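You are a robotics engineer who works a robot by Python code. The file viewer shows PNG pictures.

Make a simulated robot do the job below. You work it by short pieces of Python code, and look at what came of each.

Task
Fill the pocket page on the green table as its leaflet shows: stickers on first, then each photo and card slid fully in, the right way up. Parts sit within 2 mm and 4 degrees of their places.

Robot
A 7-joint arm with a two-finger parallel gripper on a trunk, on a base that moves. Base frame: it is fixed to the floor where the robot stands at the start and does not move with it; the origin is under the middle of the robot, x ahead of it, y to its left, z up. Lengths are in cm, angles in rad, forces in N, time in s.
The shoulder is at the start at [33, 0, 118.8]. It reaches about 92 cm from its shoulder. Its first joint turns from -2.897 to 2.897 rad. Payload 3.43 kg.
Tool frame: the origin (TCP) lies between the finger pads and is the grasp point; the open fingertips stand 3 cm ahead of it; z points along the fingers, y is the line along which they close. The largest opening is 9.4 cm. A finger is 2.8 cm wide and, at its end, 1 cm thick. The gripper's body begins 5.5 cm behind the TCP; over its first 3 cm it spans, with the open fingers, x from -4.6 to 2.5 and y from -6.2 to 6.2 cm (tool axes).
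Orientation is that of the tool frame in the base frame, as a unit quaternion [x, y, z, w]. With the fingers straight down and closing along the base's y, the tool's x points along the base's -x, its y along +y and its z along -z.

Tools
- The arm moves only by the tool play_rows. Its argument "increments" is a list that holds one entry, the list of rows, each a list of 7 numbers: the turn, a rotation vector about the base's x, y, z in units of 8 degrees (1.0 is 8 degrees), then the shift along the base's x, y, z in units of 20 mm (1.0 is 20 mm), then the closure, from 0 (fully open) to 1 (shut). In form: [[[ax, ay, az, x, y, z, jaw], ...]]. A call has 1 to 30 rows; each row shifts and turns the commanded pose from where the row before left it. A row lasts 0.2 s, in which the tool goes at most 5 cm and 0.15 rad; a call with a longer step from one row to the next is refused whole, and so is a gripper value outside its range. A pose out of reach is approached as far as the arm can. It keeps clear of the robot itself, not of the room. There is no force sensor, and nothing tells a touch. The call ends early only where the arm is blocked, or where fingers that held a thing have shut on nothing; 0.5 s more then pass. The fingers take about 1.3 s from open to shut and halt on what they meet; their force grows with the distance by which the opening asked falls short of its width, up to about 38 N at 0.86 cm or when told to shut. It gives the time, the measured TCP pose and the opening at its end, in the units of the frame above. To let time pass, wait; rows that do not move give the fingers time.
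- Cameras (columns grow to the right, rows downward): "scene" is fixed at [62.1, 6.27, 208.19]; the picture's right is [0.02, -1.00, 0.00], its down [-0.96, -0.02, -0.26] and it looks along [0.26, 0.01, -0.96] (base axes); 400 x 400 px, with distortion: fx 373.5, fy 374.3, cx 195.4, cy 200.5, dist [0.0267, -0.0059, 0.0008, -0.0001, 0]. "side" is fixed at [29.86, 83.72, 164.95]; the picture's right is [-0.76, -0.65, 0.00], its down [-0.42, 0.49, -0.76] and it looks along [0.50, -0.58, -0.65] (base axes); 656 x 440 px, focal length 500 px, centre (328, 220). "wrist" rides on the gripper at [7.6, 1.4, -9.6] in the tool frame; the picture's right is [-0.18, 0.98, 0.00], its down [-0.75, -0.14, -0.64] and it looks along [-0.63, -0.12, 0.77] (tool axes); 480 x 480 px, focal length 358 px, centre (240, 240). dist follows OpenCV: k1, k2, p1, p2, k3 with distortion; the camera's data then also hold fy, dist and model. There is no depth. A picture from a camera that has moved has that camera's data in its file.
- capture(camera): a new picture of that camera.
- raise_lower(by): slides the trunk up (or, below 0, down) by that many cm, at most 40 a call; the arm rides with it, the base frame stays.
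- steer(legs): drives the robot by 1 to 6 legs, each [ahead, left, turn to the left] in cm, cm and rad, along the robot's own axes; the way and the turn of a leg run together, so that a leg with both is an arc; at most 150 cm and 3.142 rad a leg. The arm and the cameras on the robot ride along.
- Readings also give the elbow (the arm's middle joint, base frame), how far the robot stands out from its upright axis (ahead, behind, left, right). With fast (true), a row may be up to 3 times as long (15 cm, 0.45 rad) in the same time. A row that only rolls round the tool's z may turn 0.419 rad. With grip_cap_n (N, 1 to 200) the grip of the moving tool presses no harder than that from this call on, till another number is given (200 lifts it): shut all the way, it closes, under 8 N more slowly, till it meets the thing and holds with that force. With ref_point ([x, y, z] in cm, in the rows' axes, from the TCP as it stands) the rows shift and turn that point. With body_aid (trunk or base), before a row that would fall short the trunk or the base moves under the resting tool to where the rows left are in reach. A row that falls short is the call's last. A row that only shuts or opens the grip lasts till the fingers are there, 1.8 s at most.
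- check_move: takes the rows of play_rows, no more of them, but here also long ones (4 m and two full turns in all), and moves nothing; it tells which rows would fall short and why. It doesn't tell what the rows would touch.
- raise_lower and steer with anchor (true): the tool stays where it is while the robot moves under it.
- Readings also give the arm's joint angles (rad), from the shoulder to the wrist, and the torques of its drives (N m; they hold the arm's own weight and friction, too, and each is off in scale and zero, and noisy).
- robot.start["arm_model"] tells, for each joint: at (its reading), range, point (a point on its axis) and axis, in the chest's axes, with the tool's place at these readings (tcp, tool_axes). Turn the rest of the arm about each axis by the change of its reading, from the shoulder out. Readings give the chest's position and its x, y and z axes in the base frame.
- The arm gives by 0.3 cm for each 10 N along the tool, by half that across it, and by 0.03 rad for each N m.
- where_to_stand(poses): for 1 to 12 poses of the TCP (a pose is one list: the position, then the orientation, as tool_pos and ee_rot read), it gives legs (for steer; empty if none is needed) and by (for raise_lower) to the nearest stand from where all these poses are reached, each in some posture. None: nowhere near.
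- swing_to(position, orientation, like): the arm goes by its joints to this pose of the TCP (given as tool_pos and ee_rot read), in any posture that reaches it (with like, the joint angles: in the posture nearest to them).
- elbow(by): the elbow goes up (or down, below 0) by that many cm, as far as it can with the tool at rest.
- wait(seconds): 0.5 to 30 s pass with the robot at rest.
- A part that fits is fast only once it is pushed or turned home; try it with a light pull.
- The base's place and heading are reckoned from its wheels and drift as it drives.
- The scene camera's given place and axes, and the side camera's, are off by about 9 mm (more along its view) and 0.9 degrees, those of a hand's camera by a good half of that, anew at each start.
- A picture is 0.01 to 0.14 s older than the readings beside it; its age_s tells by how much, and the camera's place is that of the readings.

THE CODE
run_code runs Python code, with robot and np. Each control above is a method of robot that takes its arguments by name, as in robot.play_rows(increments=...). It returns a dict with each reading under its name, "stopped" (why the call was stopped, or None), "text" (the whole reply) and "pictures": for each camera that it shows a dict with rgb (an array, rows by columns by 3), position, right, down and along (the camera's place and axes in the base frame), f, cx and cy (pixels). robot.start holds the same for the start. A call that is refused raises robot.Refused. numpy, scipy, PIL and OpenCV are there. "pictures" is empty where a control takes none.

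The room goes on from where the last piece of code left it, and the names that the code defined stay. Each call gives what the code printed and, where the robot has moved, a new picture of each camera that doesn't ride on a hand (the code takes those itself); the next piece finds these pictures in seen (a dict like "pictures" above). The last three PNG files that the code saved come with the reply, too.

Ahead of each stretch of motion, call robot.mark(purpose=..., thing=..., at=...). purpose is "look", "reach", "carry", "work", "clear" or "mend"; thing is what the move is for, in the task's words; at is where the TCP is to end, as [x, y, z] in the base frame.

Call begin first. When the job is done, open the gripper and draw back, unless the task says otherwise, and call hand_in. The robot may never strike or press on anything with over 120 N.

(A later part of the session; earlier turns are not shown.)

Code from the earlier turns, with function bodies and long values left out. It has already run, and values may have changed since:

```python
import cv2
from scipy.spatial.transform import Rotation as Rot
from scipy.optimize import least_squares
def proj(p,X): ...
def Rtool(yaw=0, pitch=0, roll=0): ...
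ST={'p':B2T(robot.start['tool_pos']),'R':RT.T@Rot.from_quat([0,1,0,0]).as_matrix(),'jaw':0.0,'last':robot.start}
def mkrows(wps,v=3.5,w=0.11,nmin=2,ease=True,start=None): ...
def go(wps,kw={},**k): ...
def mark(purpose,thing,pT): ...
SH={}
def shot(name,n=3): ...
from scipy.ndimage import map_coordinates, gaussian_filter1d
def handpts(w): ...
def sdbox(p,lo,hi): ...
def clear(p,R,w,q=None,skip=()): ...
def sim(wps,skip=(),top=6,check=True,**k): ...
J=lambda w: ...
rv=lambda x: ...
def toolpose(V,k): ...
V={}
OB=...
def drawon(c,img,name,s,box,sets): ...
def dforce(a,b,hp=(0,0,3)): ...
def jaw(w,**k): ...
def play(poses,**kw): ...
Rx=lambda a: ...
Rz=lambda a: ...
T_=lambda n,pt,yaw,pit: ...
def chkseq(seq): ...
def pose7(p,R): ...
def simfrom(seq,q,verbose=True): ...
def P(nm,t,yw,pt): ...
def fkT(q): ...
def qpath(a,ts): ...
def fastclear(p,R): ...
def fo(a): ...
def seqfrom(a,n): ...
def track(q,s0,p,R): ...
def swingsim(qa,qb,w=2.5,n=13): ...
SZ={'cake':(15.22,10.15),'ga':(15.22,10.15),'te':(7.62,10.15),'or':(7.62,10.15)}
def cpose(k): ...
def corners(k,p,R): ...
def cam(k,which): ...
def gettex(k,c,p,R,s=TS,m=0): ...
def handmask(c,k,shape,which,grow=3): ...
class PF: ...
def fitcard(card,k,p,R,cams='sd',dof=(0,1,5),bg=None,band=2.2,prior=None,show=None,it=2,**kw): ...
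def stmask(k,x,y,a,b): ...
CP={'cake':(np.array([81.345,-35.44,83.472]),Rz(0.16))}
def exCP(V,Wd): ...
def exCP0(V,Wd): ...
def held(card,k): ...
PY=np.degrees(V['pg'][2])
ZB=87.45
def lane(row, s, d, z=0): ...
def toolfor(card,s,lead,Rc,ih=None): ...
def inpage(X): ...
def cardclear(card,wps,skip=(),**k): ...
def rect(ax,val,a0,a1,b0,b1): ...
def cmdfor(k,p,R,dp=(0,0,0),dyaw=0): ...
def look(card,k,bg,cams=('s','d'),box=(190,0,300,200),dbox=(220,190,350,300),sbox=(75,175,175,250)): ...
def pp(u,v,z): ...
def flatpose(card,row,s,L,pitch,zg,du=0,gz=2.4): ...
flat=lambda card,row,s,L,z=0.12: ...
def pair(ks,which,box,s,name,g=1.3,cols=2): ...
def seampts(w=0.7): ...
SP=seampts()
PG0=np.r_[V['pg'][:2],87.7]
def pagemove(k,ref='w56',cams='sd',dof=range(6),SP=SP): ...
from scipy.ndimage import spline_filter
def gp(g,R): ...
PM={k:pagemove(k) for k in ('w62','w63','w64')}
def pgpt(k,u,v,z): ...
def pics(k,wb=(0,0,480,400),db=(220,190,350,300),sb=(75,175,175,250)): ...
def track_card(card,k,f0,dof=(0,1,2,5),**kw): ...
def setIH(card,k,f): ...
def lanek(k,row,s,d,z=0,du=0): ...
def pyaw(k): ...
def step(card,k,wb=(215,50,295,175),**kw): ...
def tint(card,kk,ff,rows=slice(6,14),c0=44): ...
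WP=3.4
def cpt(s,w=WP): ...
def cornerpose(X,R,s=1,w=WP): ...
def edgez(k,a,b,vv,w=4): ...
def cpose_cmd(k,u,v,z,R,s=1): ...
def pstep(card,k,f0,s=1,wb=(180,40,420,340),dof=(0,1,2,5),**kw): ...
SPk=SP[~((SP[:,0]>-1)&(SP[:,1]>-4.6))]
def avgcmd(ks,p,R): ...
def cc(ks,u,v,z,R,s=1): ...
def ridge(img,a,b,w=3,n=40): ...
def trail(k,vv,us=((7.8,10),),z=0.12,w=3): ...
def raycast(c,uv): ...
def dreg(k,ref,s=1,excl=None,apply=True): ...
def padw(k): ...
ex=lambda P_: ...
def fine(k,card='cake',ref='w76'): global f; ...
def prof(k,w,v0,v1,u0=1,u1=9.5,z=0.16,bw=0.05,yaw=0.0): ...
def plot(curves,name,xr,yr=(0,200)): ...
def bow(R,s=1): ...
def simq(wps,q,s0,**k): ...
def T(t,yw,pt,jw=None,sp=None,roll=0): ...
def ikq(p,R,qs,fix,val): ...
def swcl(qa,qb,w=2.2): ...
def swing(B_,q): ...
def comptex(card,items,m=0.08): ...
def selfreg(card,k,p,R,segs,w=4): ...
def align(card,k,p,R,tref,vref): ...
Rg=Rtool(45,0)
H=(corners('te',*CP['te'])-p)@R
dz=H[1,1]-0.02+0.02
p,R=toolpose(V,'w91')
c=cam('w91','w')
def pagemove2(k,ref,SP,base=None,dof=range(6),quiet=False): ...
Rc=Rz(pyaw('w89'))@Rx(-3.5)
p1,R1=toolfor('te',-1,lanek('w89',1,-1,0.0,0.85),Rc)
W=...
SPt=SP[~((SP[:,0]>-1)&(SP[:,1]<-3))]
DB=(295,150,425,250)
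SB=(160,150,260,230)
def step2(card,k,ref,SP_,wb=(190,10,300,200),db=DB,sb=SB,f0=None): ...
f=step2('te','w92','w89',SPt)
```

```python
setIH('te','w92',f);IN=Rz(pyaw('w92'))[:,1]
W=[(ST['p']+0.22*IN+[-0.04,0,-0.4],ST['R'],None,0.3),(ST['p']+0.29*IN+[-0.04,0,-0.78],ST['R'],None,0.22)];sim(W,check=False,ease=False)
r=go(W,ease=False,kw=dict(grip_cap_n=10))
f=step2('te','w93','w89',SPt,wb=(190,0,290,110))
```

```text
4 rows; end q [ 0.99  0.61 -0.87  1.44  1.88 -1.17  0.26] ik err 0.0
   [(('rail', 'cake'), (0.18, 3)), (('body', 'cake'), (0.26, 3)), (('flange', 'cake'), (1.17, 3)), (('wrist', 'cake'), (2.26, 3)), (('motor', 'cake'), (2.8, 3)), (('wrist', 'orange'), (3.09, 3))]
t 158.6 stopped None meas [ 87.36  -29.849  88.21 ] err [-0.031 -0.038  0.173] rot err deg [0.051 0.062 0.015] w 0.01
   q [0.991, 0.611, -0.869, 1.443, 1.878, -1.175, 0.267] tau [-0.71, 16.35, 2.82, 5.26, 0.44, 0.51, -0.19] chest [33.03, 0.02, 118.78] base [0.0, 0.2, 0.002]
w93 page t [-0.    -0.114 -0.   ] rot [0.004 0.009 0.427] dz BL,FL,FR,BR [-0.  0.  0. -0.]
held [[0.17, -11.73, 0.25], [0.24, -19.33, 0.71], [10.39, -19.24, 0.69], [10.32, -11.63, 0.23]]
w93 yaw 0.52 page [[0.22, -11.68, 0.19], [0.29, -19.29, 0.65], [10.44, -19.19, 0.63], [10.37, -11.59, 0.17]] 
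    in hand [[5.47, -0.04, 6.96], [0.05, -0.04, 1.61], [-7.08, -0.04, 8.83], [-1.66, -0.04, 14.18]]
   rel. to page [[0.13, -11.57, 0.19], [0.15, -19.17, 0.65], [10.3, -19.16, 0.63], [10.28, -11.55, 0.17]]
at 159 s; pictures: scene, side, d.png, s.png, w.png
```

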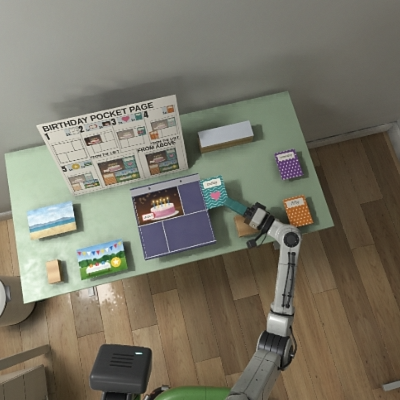

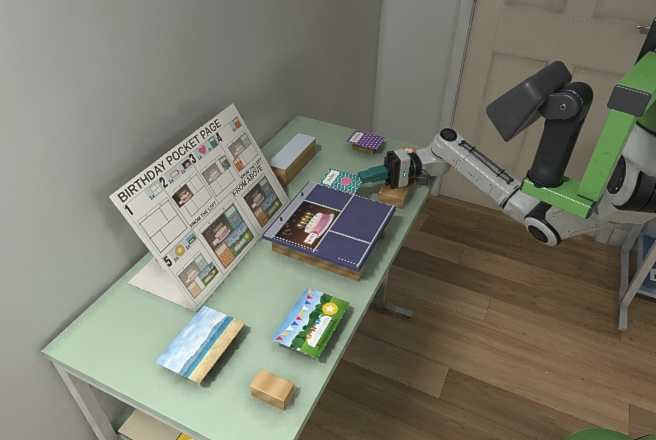

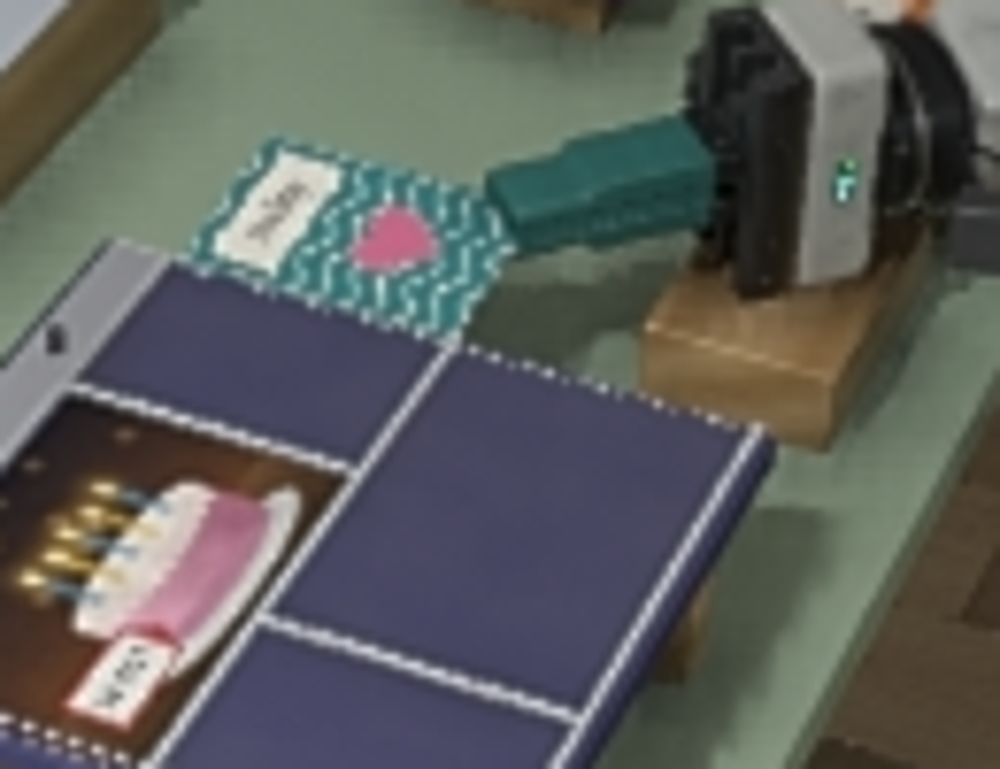

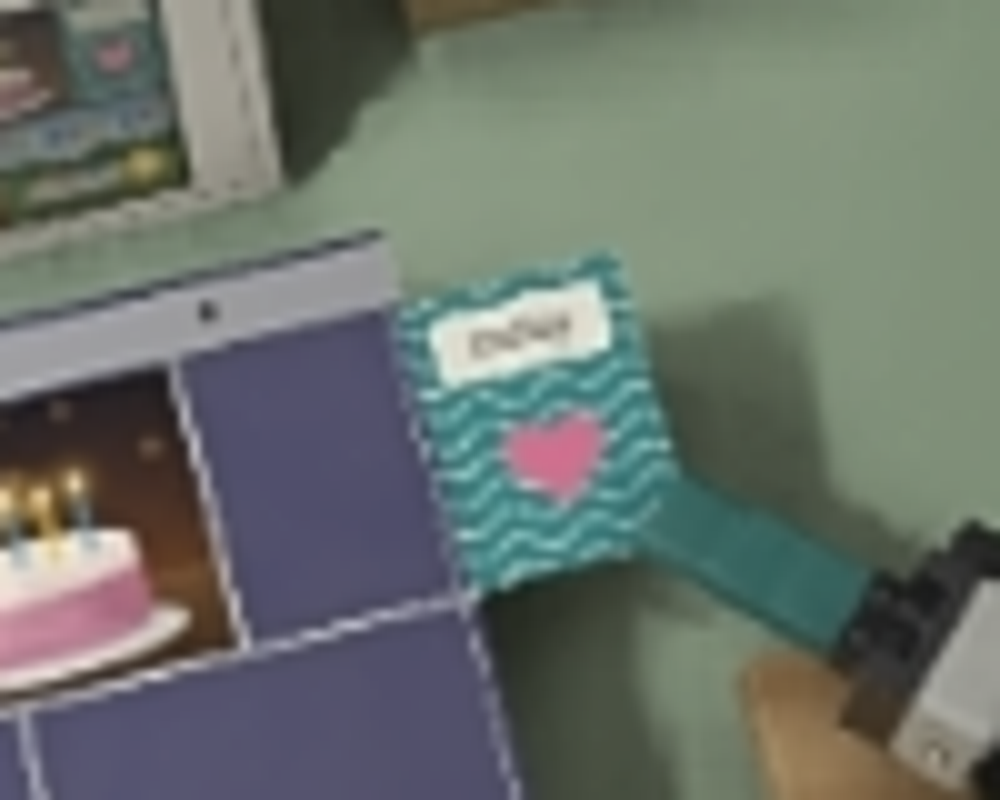

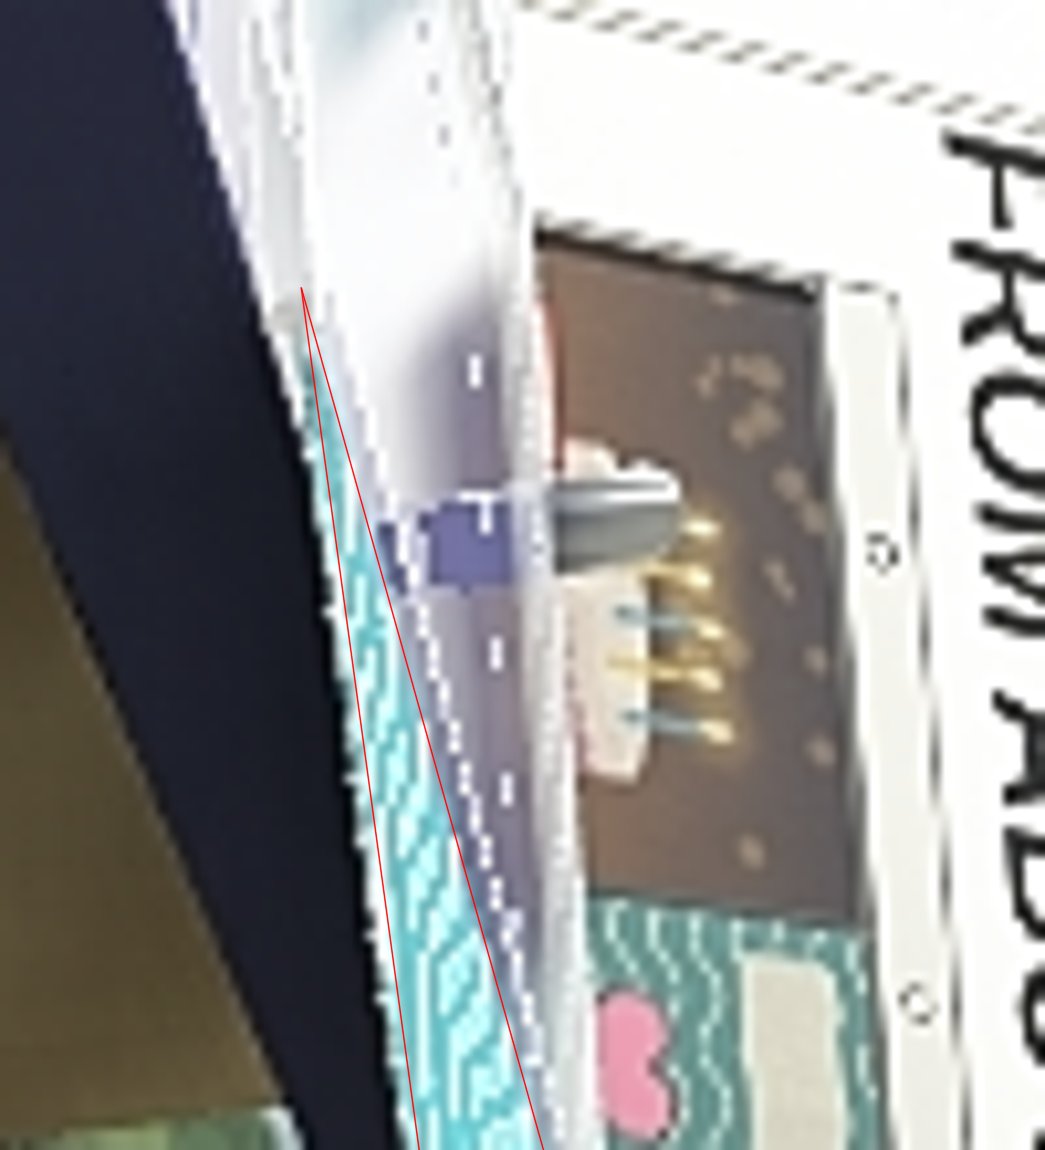

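```python
print(DB,SB,SZ,OB.keys(),ST['p'],WP)
pics('w93',db=DB,sb=SB)
```

```text
(295, 150, 425, 250) (160, 150, 260, 230) {'cake': (15.22, 10.15), 'ga': (15.22, 10.15), 'te': (7.62, 10.15), 'or': (7.62, 10.15)} dict_keys(['table', 'board', 'pedestal', 'pins', 'stblock', 'cake', 'orange', 'purple', 'garden', 'teal', 'beach']) [ 87.391 -29.811  88.037] 3.4
at 159 s; pictures: w.png, d.png, s.png
```

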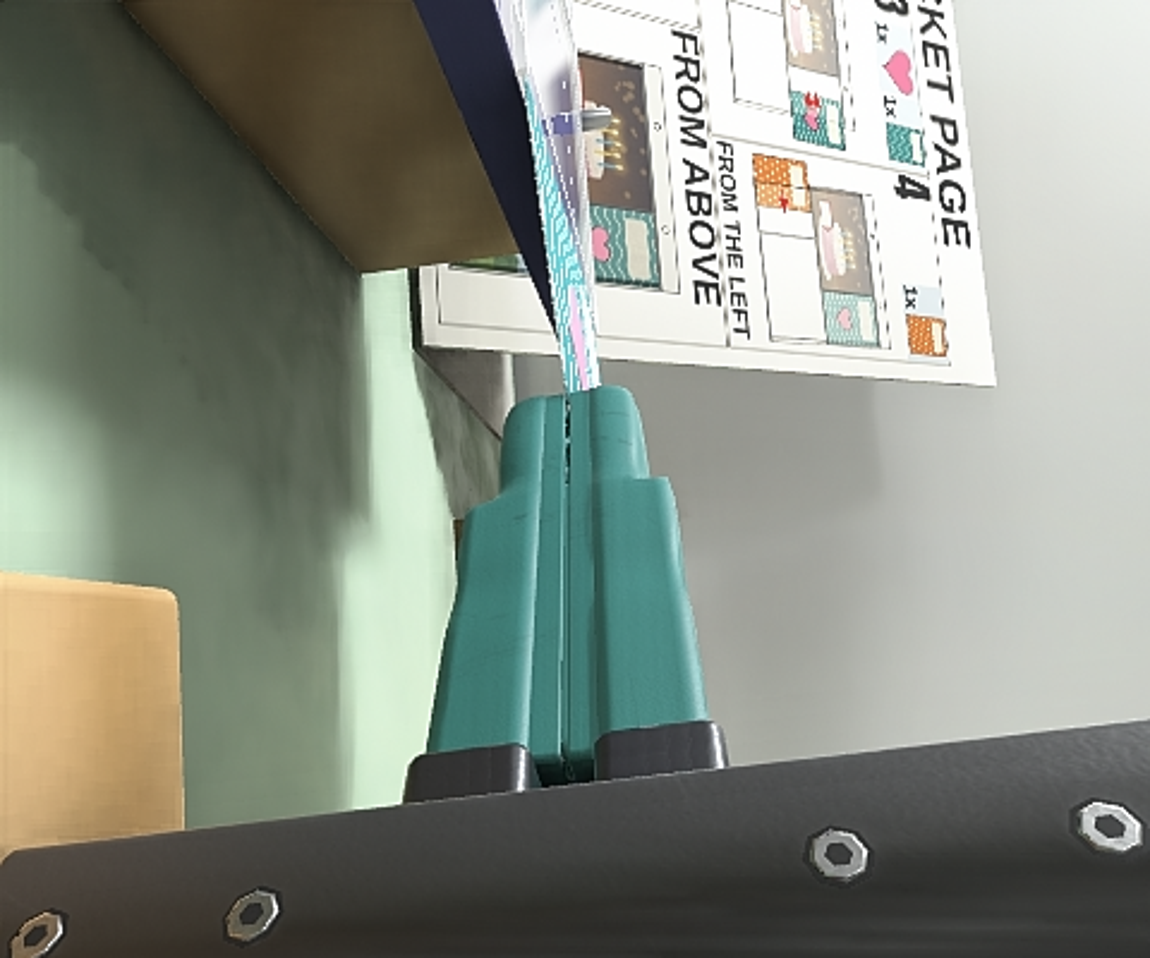

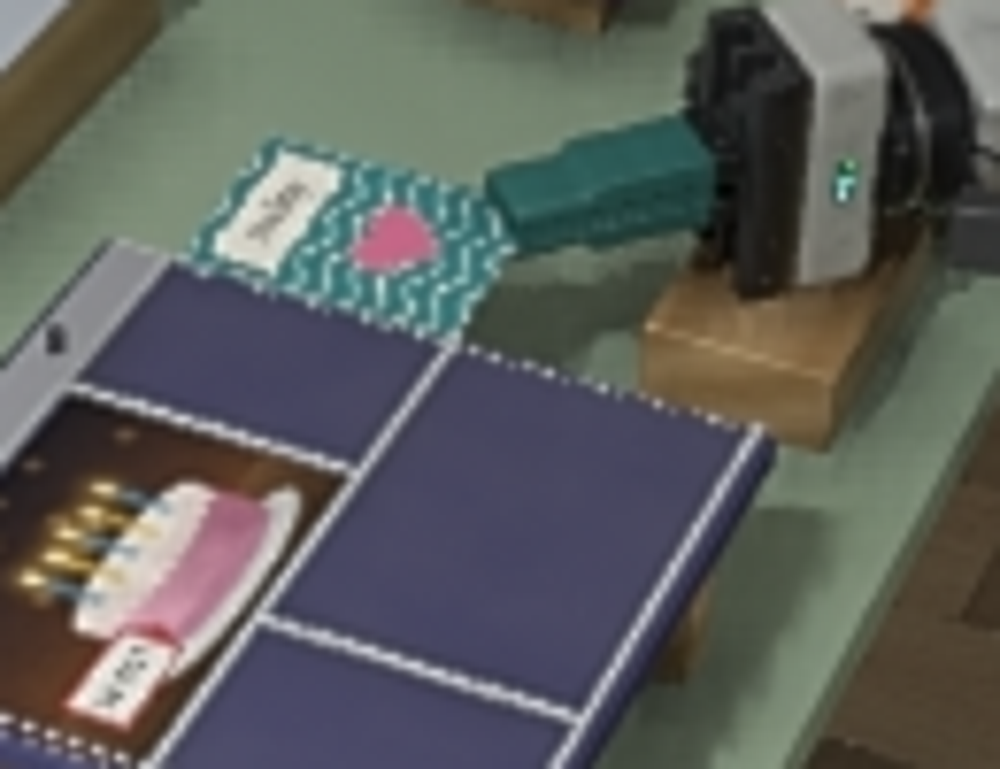

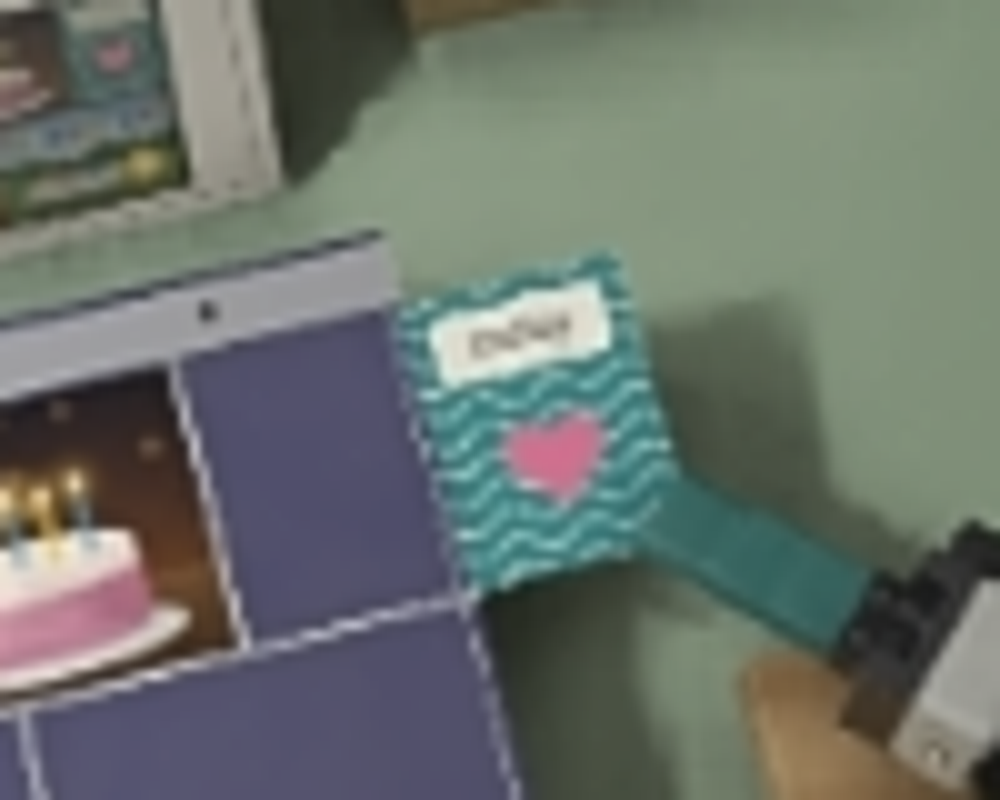

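```python
print(IN)
p0=ST['p'].copy();R0_=ST['R'].copy()
UU=np.array([IN[1],-IN[0],0])
pe=p0+IN*2.1+UU*0.04+[0,0,0.03]
mark('work','teal card into the back right pocket',pe)
ps=[(p0+IN*a+UU*0.04+[0,0,0.03],R0_,ST['jaw']) for a in (0.15,0.4,0.7,1.0,1.1)]
sim([(pe,R0_)],check=True)
play(ps)
f=step2('te','w94','w89',SPt);print(dforce('w93','w94'))
```

```text
[-0.012  1.     0.   ]
3 rows; end q [ 1.    0.57 -0.89  1.51  1.84 -1.14  0.3 ] ik err 0.0
   [(('rail', 'cake'), (0.19, 0)), (('body', 'cake'), (0.27, 0)), (('flange', 'cake'), (1.18, 0)), (('wrist', 'cake'), (2.0, 2)), (('motor', 'cake'), (2.81, 0)), (('flo', 'cake'), (3.13, 0))]
3 rows: every row is in reach
t 159.9 stopped None meas [ 87.366 -28.835  88.14 ] err [-0.052 -0.125  0.073] rot err deg [-0.19   0.296  0.086] w 0.01
   q [0.995, 0.593, -0.88, 1.477, 1.855, -1.161, 0.286] tau [-0.29, 15.06, 3.06, 5.4, 0.73, 0.08, -0.15] chest [33.04, 0.02, 118.78] base [0.0, 0.2, 0.002]
w94 page t [-0.    -0.114 -0.002] rot [0.01  0.002 0.431] dz BL,FL,FR,BR [ 0.  0. -0. -0.]
held [[0.23, -10.75, 0.18], [0.31, -18.35, 0.66], [10.45, -18.26, 0.61], [10.38, -10.66, 0.13]]
w94 yaw 0.5 page [[0.27, -10.61, 0.18], [0.34, -18.21, 0.66], [10.49, -18.13, 0.61], [10.42, -10.52, 0.13]] 
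    in hand [[5.55, 0.03, 7.01], [0.13, 0.03, 1.66], [-7.01, 0.03, 8.87], [-1.59, 0.03, 14.23]]
   rel. to page [[0.19, -10.5, 0.18], [0.2, -18.1, 0.66], [10.35, -18.09, 0.61], [10.34, -10.49, 0.13]]
[ 2.795 -0.448 -0.643]
at 160 s; pictures: scene, side, d.png, s.png, w.png
```

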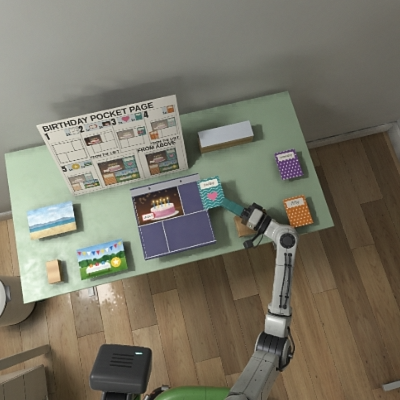

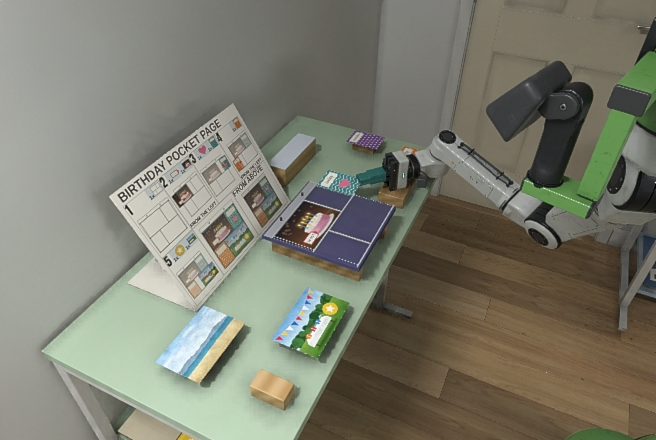

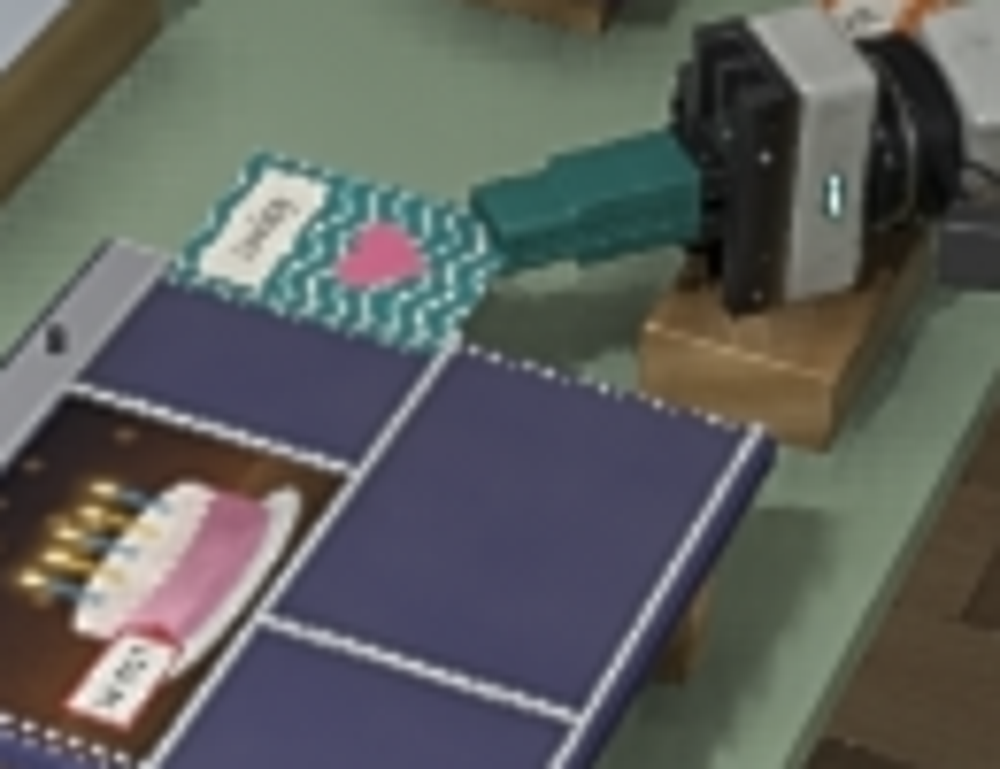

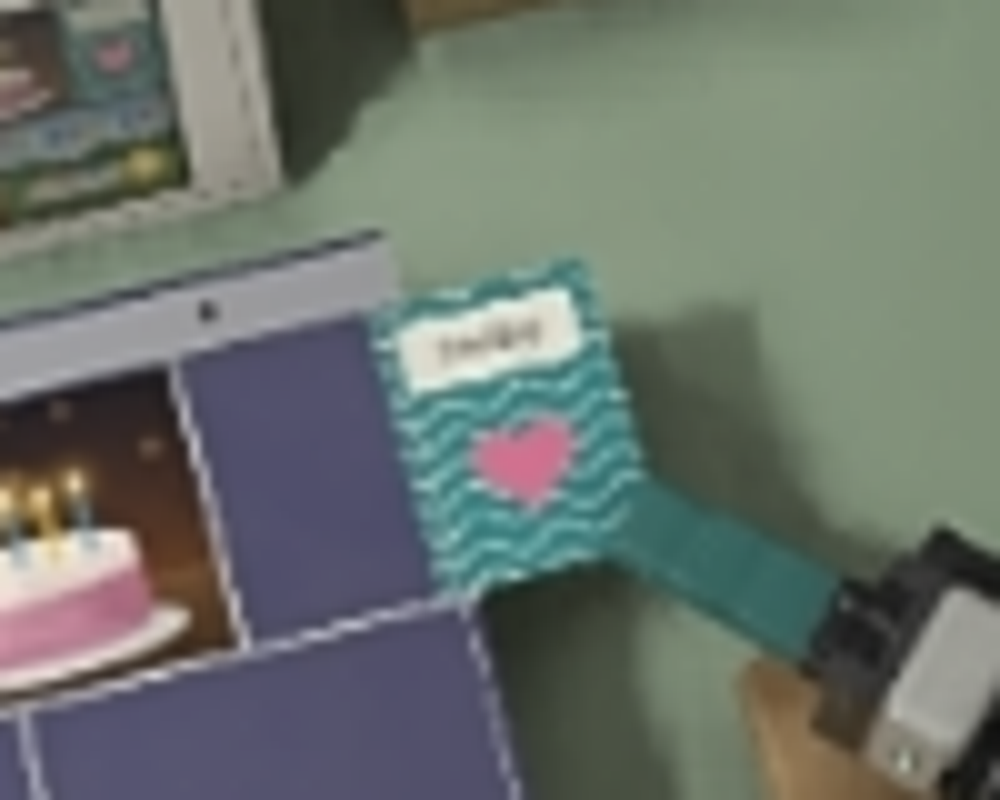

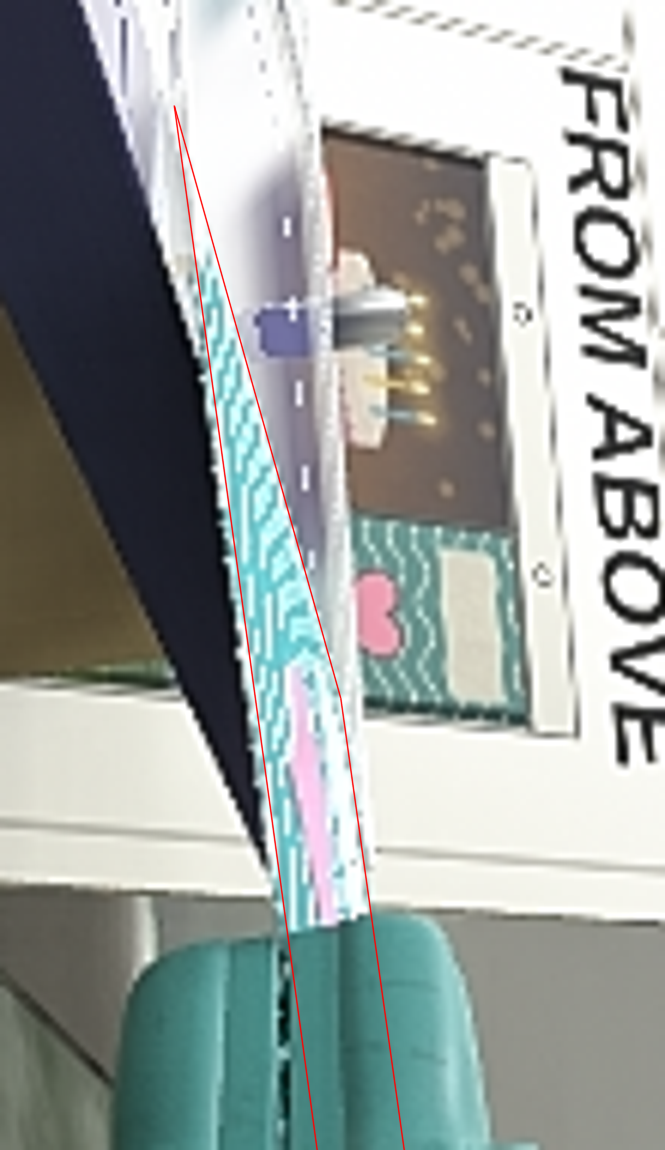

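```python
p0=ST['p'].copy()
ps=[(p0+IN*a-UU*0.01*a,R0_,ST['jaw']) for a in (0.25,0.6,0.9,1.05)]
play(ps)
f=step2('te','w95','w89',SPt);print(dforce('w93','w95'));print(OB['cake'],OB['teal'],OB['board'])
```

```text
t 161.1 stopped None meas [ 87.362 -27.819  88.08 ] err [-0.033 -0.158  0.013] rot err deg [-0.19   0.296  0.086] w 0.01
   q [0.997, 0.572, -0.89, 1.51, 1.834, -1.148, 0.304] tau [-1.27, 13.84, 2.59, 4.26, 0.17, 0.21, -0.13] chest [33.03, 0.02, 118.79] base [0.0, 0.2, 0.002]
w95 page t [-0.005 -0.05  -0.005] rot [-0.069 -0.023  0.352] dz BL,FL,FR,BR [-0.01 -0.02  0.01  0.01]
held [[0.3, -9.67, 0.11], [0.37, -17.28, 0.6], [10.51, -17.19, 0.54], [10.45, -9.59, 0.06]]
w95 yaw 0.63 page [[0.22, -9.55, 0.18], [0.31, -17.15, 0.67], [10.45, -17.05, 0.61], [10.37, -9.44, 0.13]] 
    in hand [[5.61, 0.1, 6.92], [0.18, 0.1, 1.58], [-6.94, 0.1, 8.81], [-1.51, 0.1, 14.16]]
   rel. to page [[0.17, -9.5, 0.18], [0.21, -17.11, 0.67], [10.35, -17.06, 0.61], [10.32, -9.46, 0.13]]
[ 0.196 -0.788  2.275]
([77.45, -41.1, 80], [84.8, -29.7, 83.45]) ([77.3, 30.6, 80], [84.5, 34.4, 83.45]) ([76.7, -21.3, 86.5], [101.2, 2.5, 87.56])
at 161 s; pictures: scene, side, d.png, s.png, w.png
```

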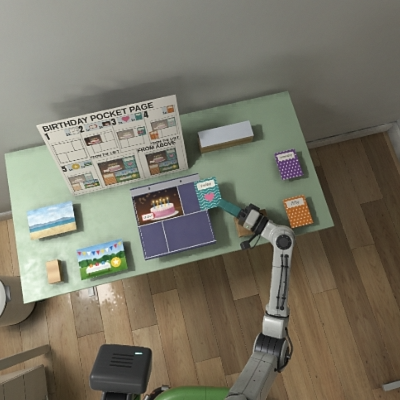

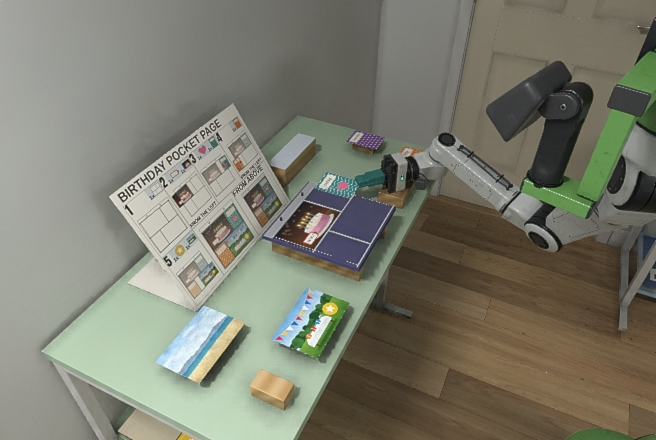

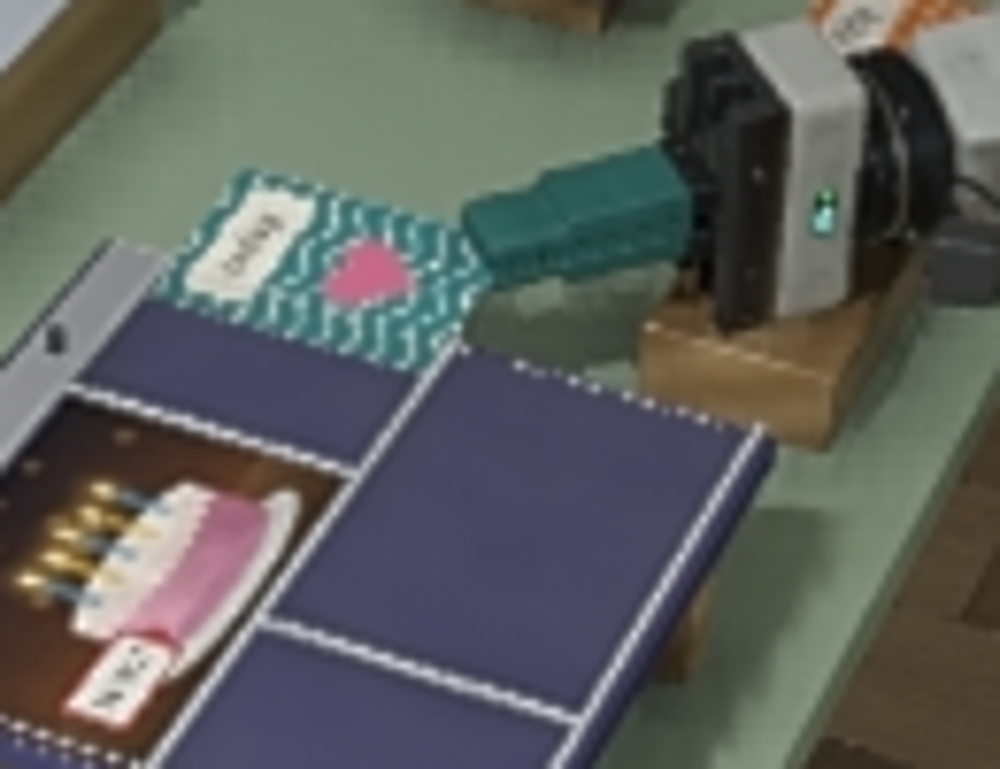

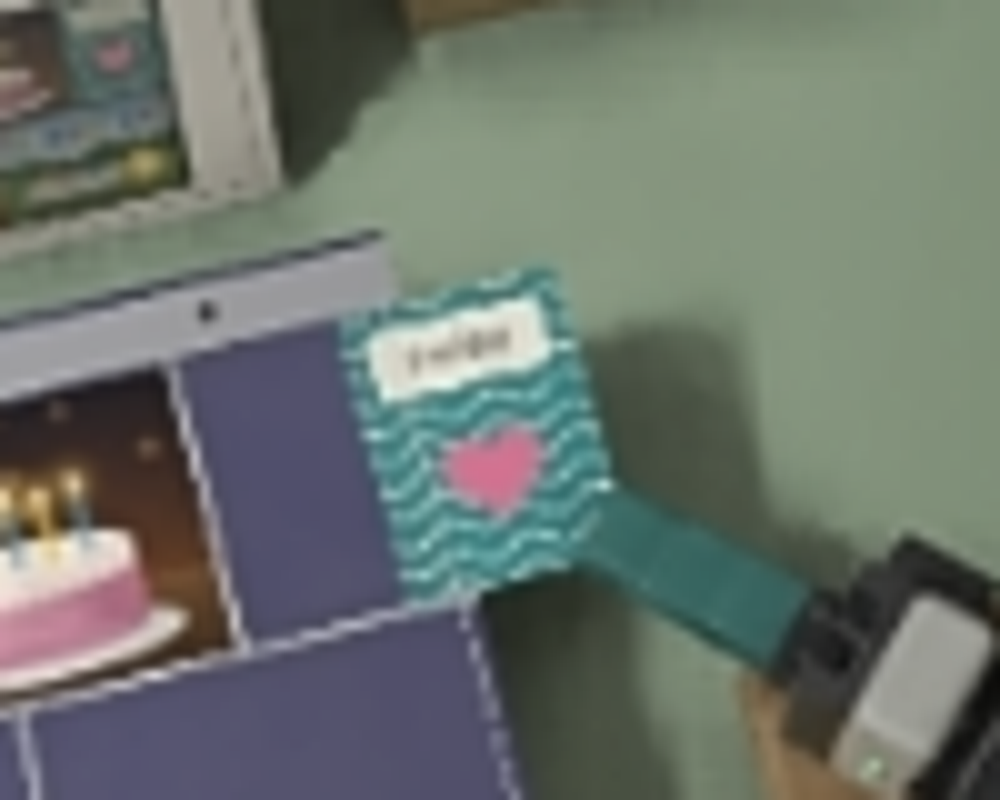

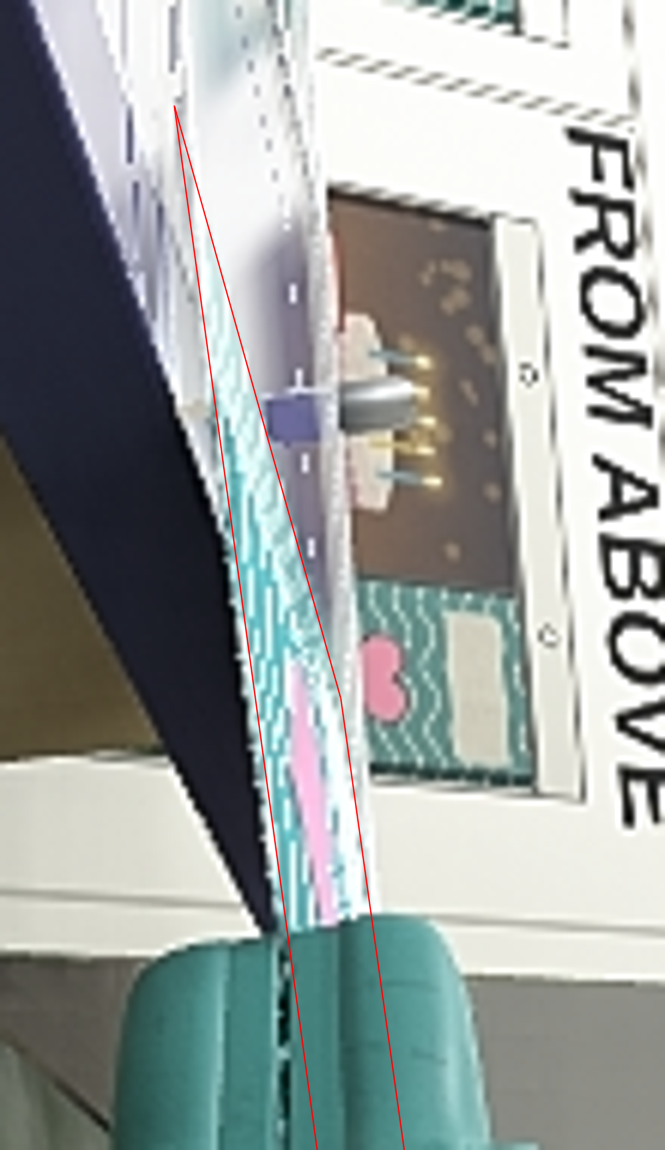

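```python
print(sorted((round(v,2),k) for k,v in clear(ST['p'],ST['R'],3.4).items())[:5])
mark('clear','teal card',ST['p'])
jaw(3.4)
k='w96';shot(k,6);PM[k]=pagemove2(k,'w89',SPt,PM['w89'])
# droop guess
lead=corners('te',*f)[[0,3]].mean(0);Rg=Rz(PY+0.6)@Rx(3.3);fg=(np.r_[lead[:2],ZB+0.25]-Rg[:,1]*3.81,Rg)
f=track_card('te',k,fg,dof=(0,1,2,3,5));pics(k,(150,0,350,260),DB,SB)
```

```text
[(np.float64(0.21), ('rail', 'cake')), (np.float64(0.29), ('body', 'cake')), (np.float64(1.2), ('flange', 'cake')), (np.float64(1.54), ('flo', 'cake')), (np.float64(2.83), ('motor', 'cake'))]
t 162.3 stopped None meas [ 87.38  -27.792  88.08 ] err [-0.016 -0.132  0.013] rot err deg [-0.037  0.401  0.26 ] w 3.4
   q [0.997, 0.574, -0.888, 1.508, 1.834, -1.15, 0.305] tau [-0.1, 14.47, 3.1, 6.28, 0.5, 0.25, -0.14] chest [33.04, 0.03, 118.78] base [0.0, 0.2, 0.002]
w96 page t [-0.005 -0.051 -0.003] rot [-0.08  -0.022  0.348] dz BL,FL,FR,BR [-0.01 -0.02  0.01  0.02]
w96 yaw 0.94 page [[0.21, -9.58, 0.32], [0.34, -17.18, -0.19], [10.48, -17.01, -0.19], [10.36, -9.41, 0.33]] 
    in hand [[5.52, 0.2, 6.89], [0.12, -0.79, 1.6], [-6.99, -0.73, 8.85], [-1.59, 0.27, 14.13]]
at 162 s; pictures: scene, side, w.png, d.png, s.png
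```

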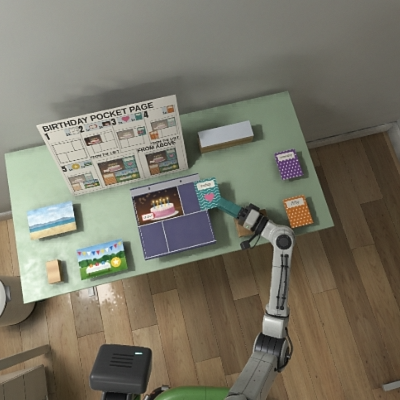

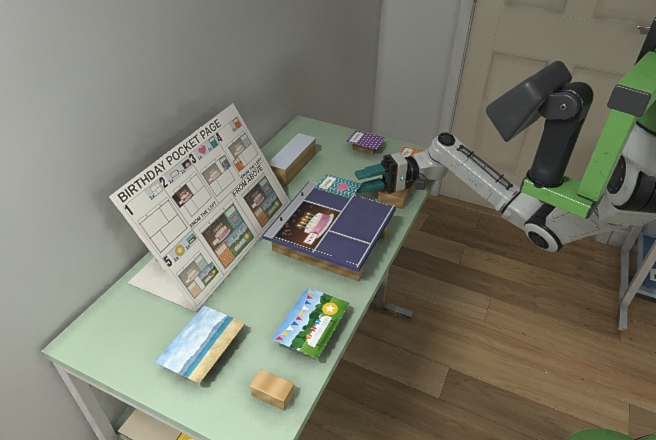

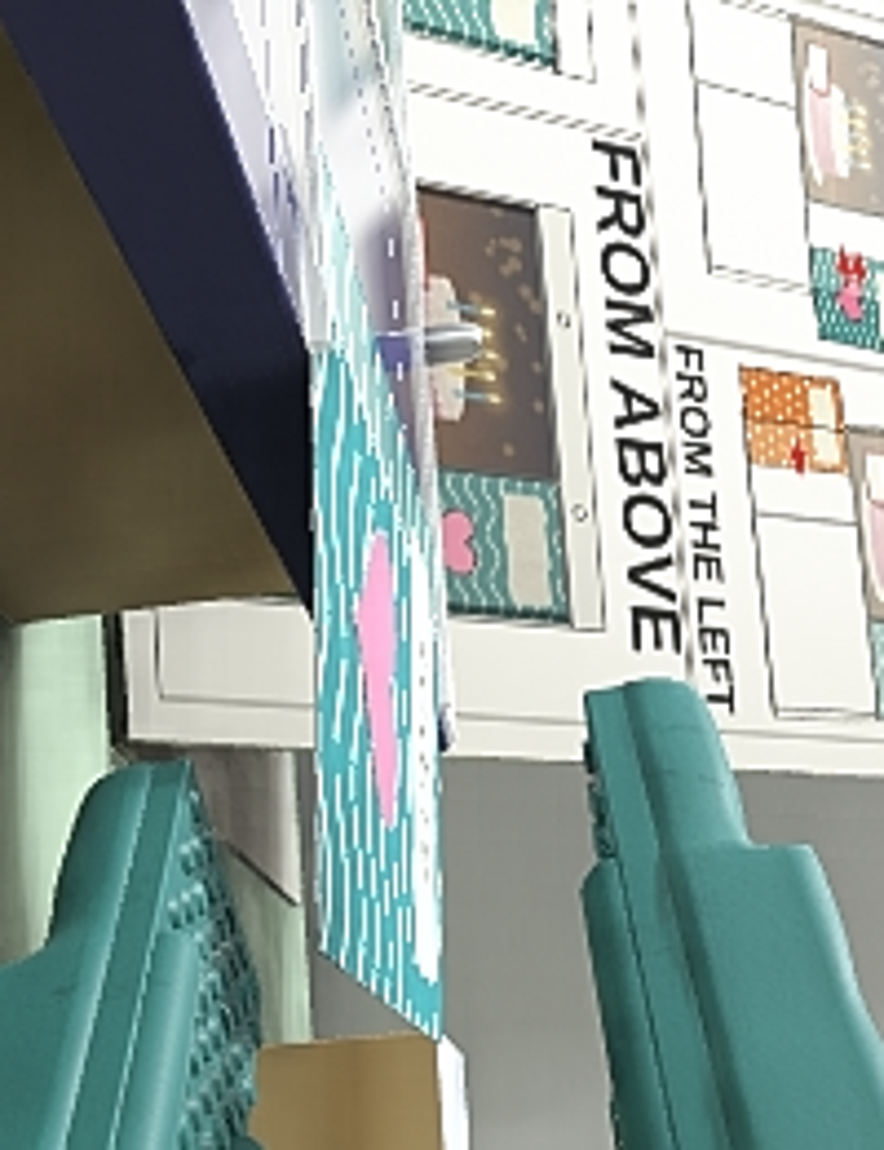

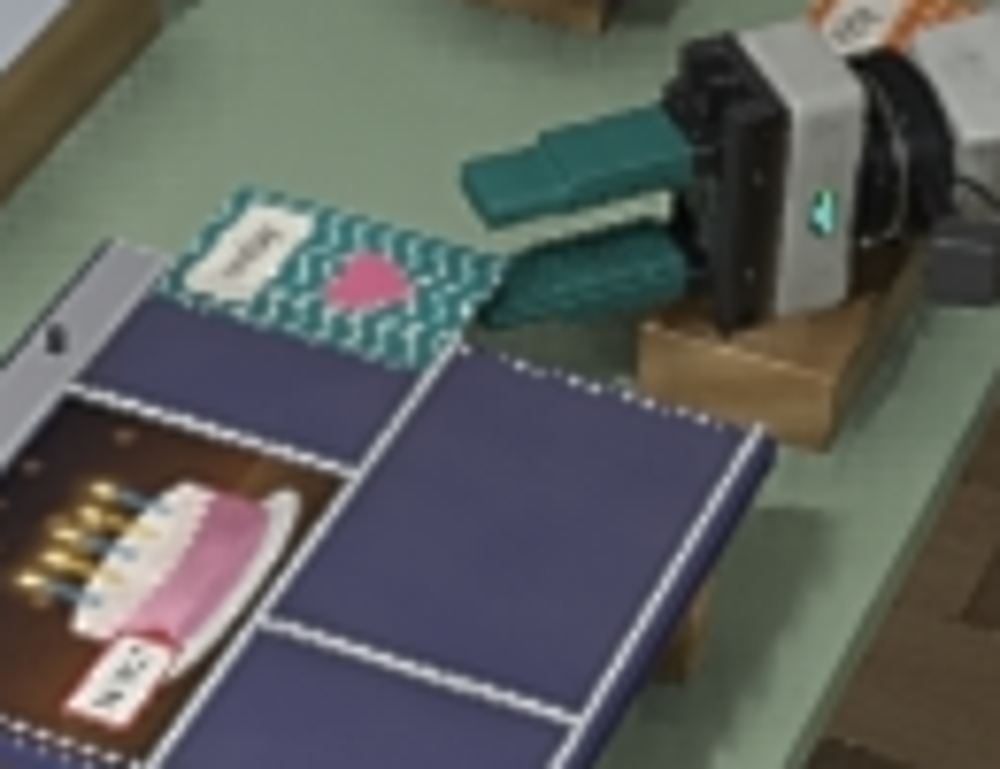

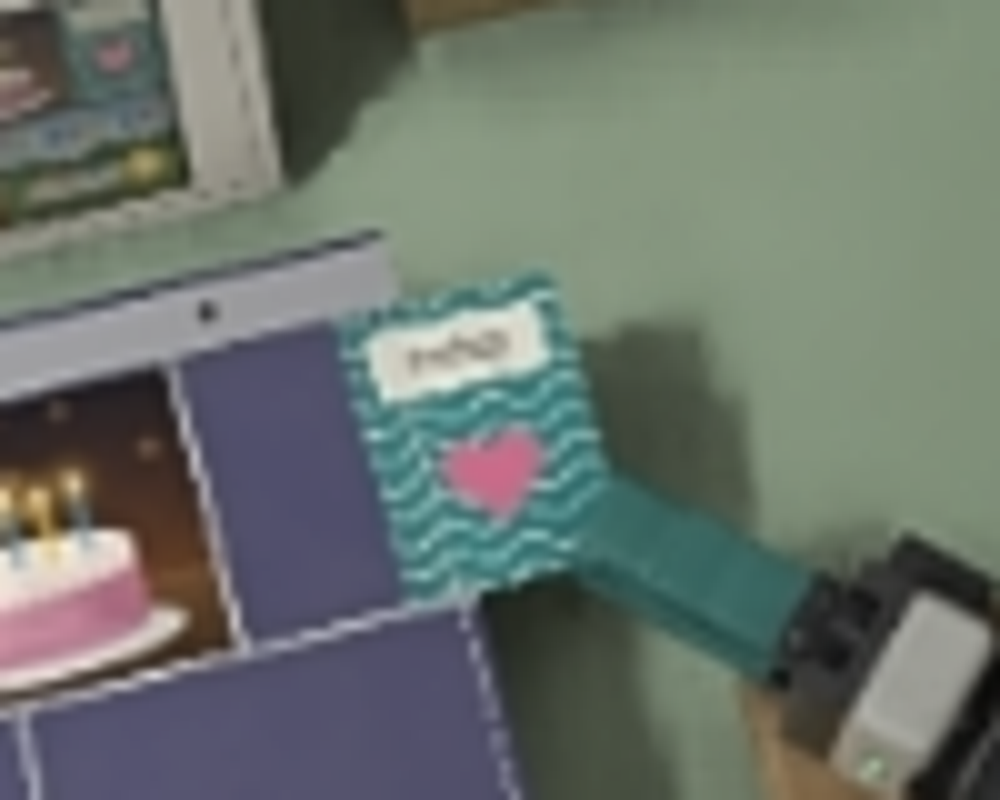

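```python
RPr=Rtool(45,22)@Rz(5.3)
k='w96';pm,Rm=toolpose(V,k);X0=inpage(pm+Rm@cpt(-1))[0];print(X0, inpage(pm+Rm@cpt(1))[0])
def Rint(a,Ra,Rb): return rv(a*Rot.from_matrix(Rb@Ra.T).as_rotvec())@Ra
W=[cpose_cmd(k,2.6,-16.9,1.9,Rint(.4,Rm,RPr),-1),cpose_cmd(k,4.8,-17.9,0.7,Rint(.8,Rm,RPr),-1),cpose_cmd(k,5.35,-17.75,-0.55,RPr,-1)]
sim(W,v=1.5,w=0.07)
def fingcard(card,ff,wps,**kw):
    rows,pp_,RR=mkrows(wps,**kw);w,h=SZ[card];out={}
    for i in range(len(rows)):
        for n,P_ in handpts(9.4*(1-rows[i,6])).items():
            X=(P_@RR[i].as_matrix().T+pp_[i]-ff[0])@ff[1];out.setdefault(n,[]).append(round(float(sdbox(X,[-h/2,-w/2,-.05],[h/2,w/2,0]).min()),2))
    for n,v in out.items():
        if min(v)<3: print('  ',n,v)
fingcard('te',f,W,v=1.5,w=0.07)
E=cpose_cmd(k,5.3,-11.6,0.0,RPr,-1)
chkseq([('a',*W[0]),('b',*W[1]),('c',*W[2]),('e',*E)])
simfrom([('now',ST['p'],ST['R']),('a',*W[0]),('b',*W[1]),('c',*W[2]),('e',*E)],ST['last']['joint angles'])
print(sorted((round(v,2),k_) for k_,v in clear(*E,3.4).items())[:5])
```

```text
[  0.421 -15.16    2.182] [  2.386 -17.095   2.294]
7 rows; end q [ 0.9   0.78 -0.98  1.38  1.64 -1.11  0.6 ] ik err 0.0
   [(('rail', 'cake'), (0.41, 0)), (('body', 'cake'), (0.53, 0)), (('flange', 'cake'), (1.51, 0)), (('flo', 'cake'), (1.65, 0)), (('wrist', 'cake'), (2.34, 0)), (('flo', 'table'), (2.54, 6))]
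7 rows: every row is in reach
   fup [2.16, 2.11, 2.0, 1.64, 1.14, 0.65, 0.46]
   flo [0.94, 1.0, 1.25, 1.81, 2.58, 3.25, 3.64]
every row is in reach
now       [ 1.    0.57 -0.89  1.51  1.84 -1.15  0.3 ] 0.0
a         [ 0.96  0.67 -0.92  1.46  1.76 -1.13  0.43] err 0.0 dq 0.07 ('rail', 'cake') 1.2 elbow [ 50. -19.  91.]
b         [ 0.91  0.76 -0.95  1.39  1.68 -1.12  0.54] err 0.0 dq 0.06 ('rail', 'cake') 1.4 elbow [ 52. -19.  93.]
c         [ 0.9   0.78 -0.98  1.38  1.64 -1.11  0.6 ] err 0.0 dq 0.03 ('rail', 'cake') 0.9 elbow [ 53. -20.  94.]
e         [ 0.91  0.7  -1.05  1.57  1.5  -1.05  0.76] err 0.0 dq 0.07 ('rail', 'cake') 1.9 elbow [ 51. -18.  92.]
[(np.float64(-0.19), ('fup', 'board')), (np.float64(1.91), ('rail', 'cake')), (np.float64(1.98), ('body', 'cake')), (np.float64(2.08), ('flo', 'board')), (np.float64(2.94), ('fup', 'pedestal'))]
at 162 s; pictures: scene, side
```

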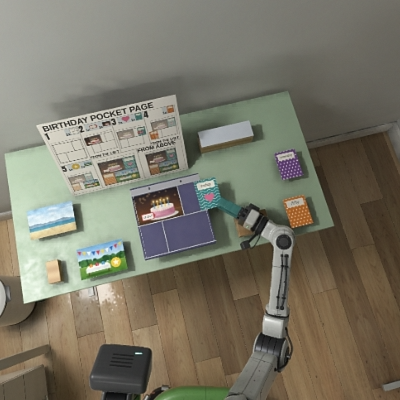

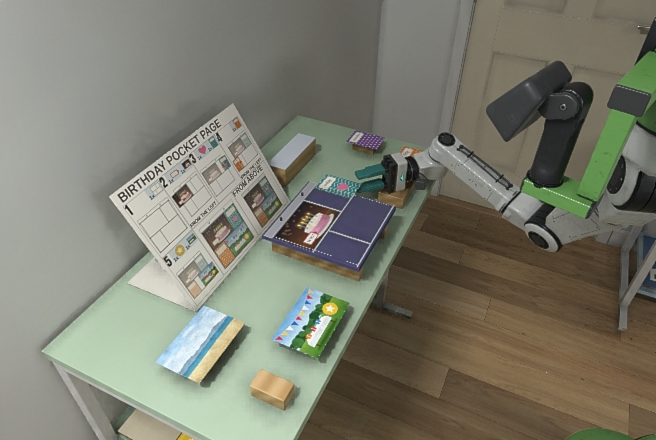

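```python
mark('reach','teal card, outer edge',W[-1][0])
go(W,v=1.5,w=0.07)
k='w97';shot(k,6);PM[k]=pagemove2(k,'w89',SPt,PM['w89']);f=track_card('te',k,f,dof=(0,1,2,3,5))
pm,Rm=toolpose(V,k);print(inpage(pm+Rm@cpt(-1))[0], inpage(pm+Rm@cpt(1))[0])
pics(k,(150,0,350,260),DB,SB);c=cam(k,'w');drawon(c,c['rgb'],'w.png',1150/400,(0,0,480,400),[corners('te',*f),np.array([pp(-10,-11.81,.05),pp(13,-11.81,.05)])])
```

```text
t 164.0 stopped None meas [ 91.945 -30.328  86.32 ] err [0.078 0.003 0.062] rot err deg [-0.102 -0.03   0.017] w 3.4
   q [0.899, 0.787, -0.997, 1.381, 1.642, -1.103, 0.606] tau [1.06, 19.26, 5.32, 6.1, 0.2, 0.71, -0.11] chest [33.05, 0.03, 118.78] base [0.0, 0.2, 0.002]
w97 page t [-0.005 -0.05  -0.002] rot [-0.076 -0.02   0.351] dz BL,FL,FR,BR [-0.01 -0.02  0.01  0.02]
w97 yaw 0.93 page [[0.21, -9.58, 0.32], [0.33, -17.18, -0.18], [10.48, -17.02, -0.18], [10.36, -9.42, 0.33]] 
    in hand [[10.91, 2.38, 4.43], [5.2, 0.47, -0.24], [-1.51, 3.79, 6.6], [4.19, 5.71, 11.28]]
[  5.446 -17.659  -0.54 ] [  7.306 -19.686  -0.763]
at 164 s; pictures: scene, side, d.png, s.png, w.png
```

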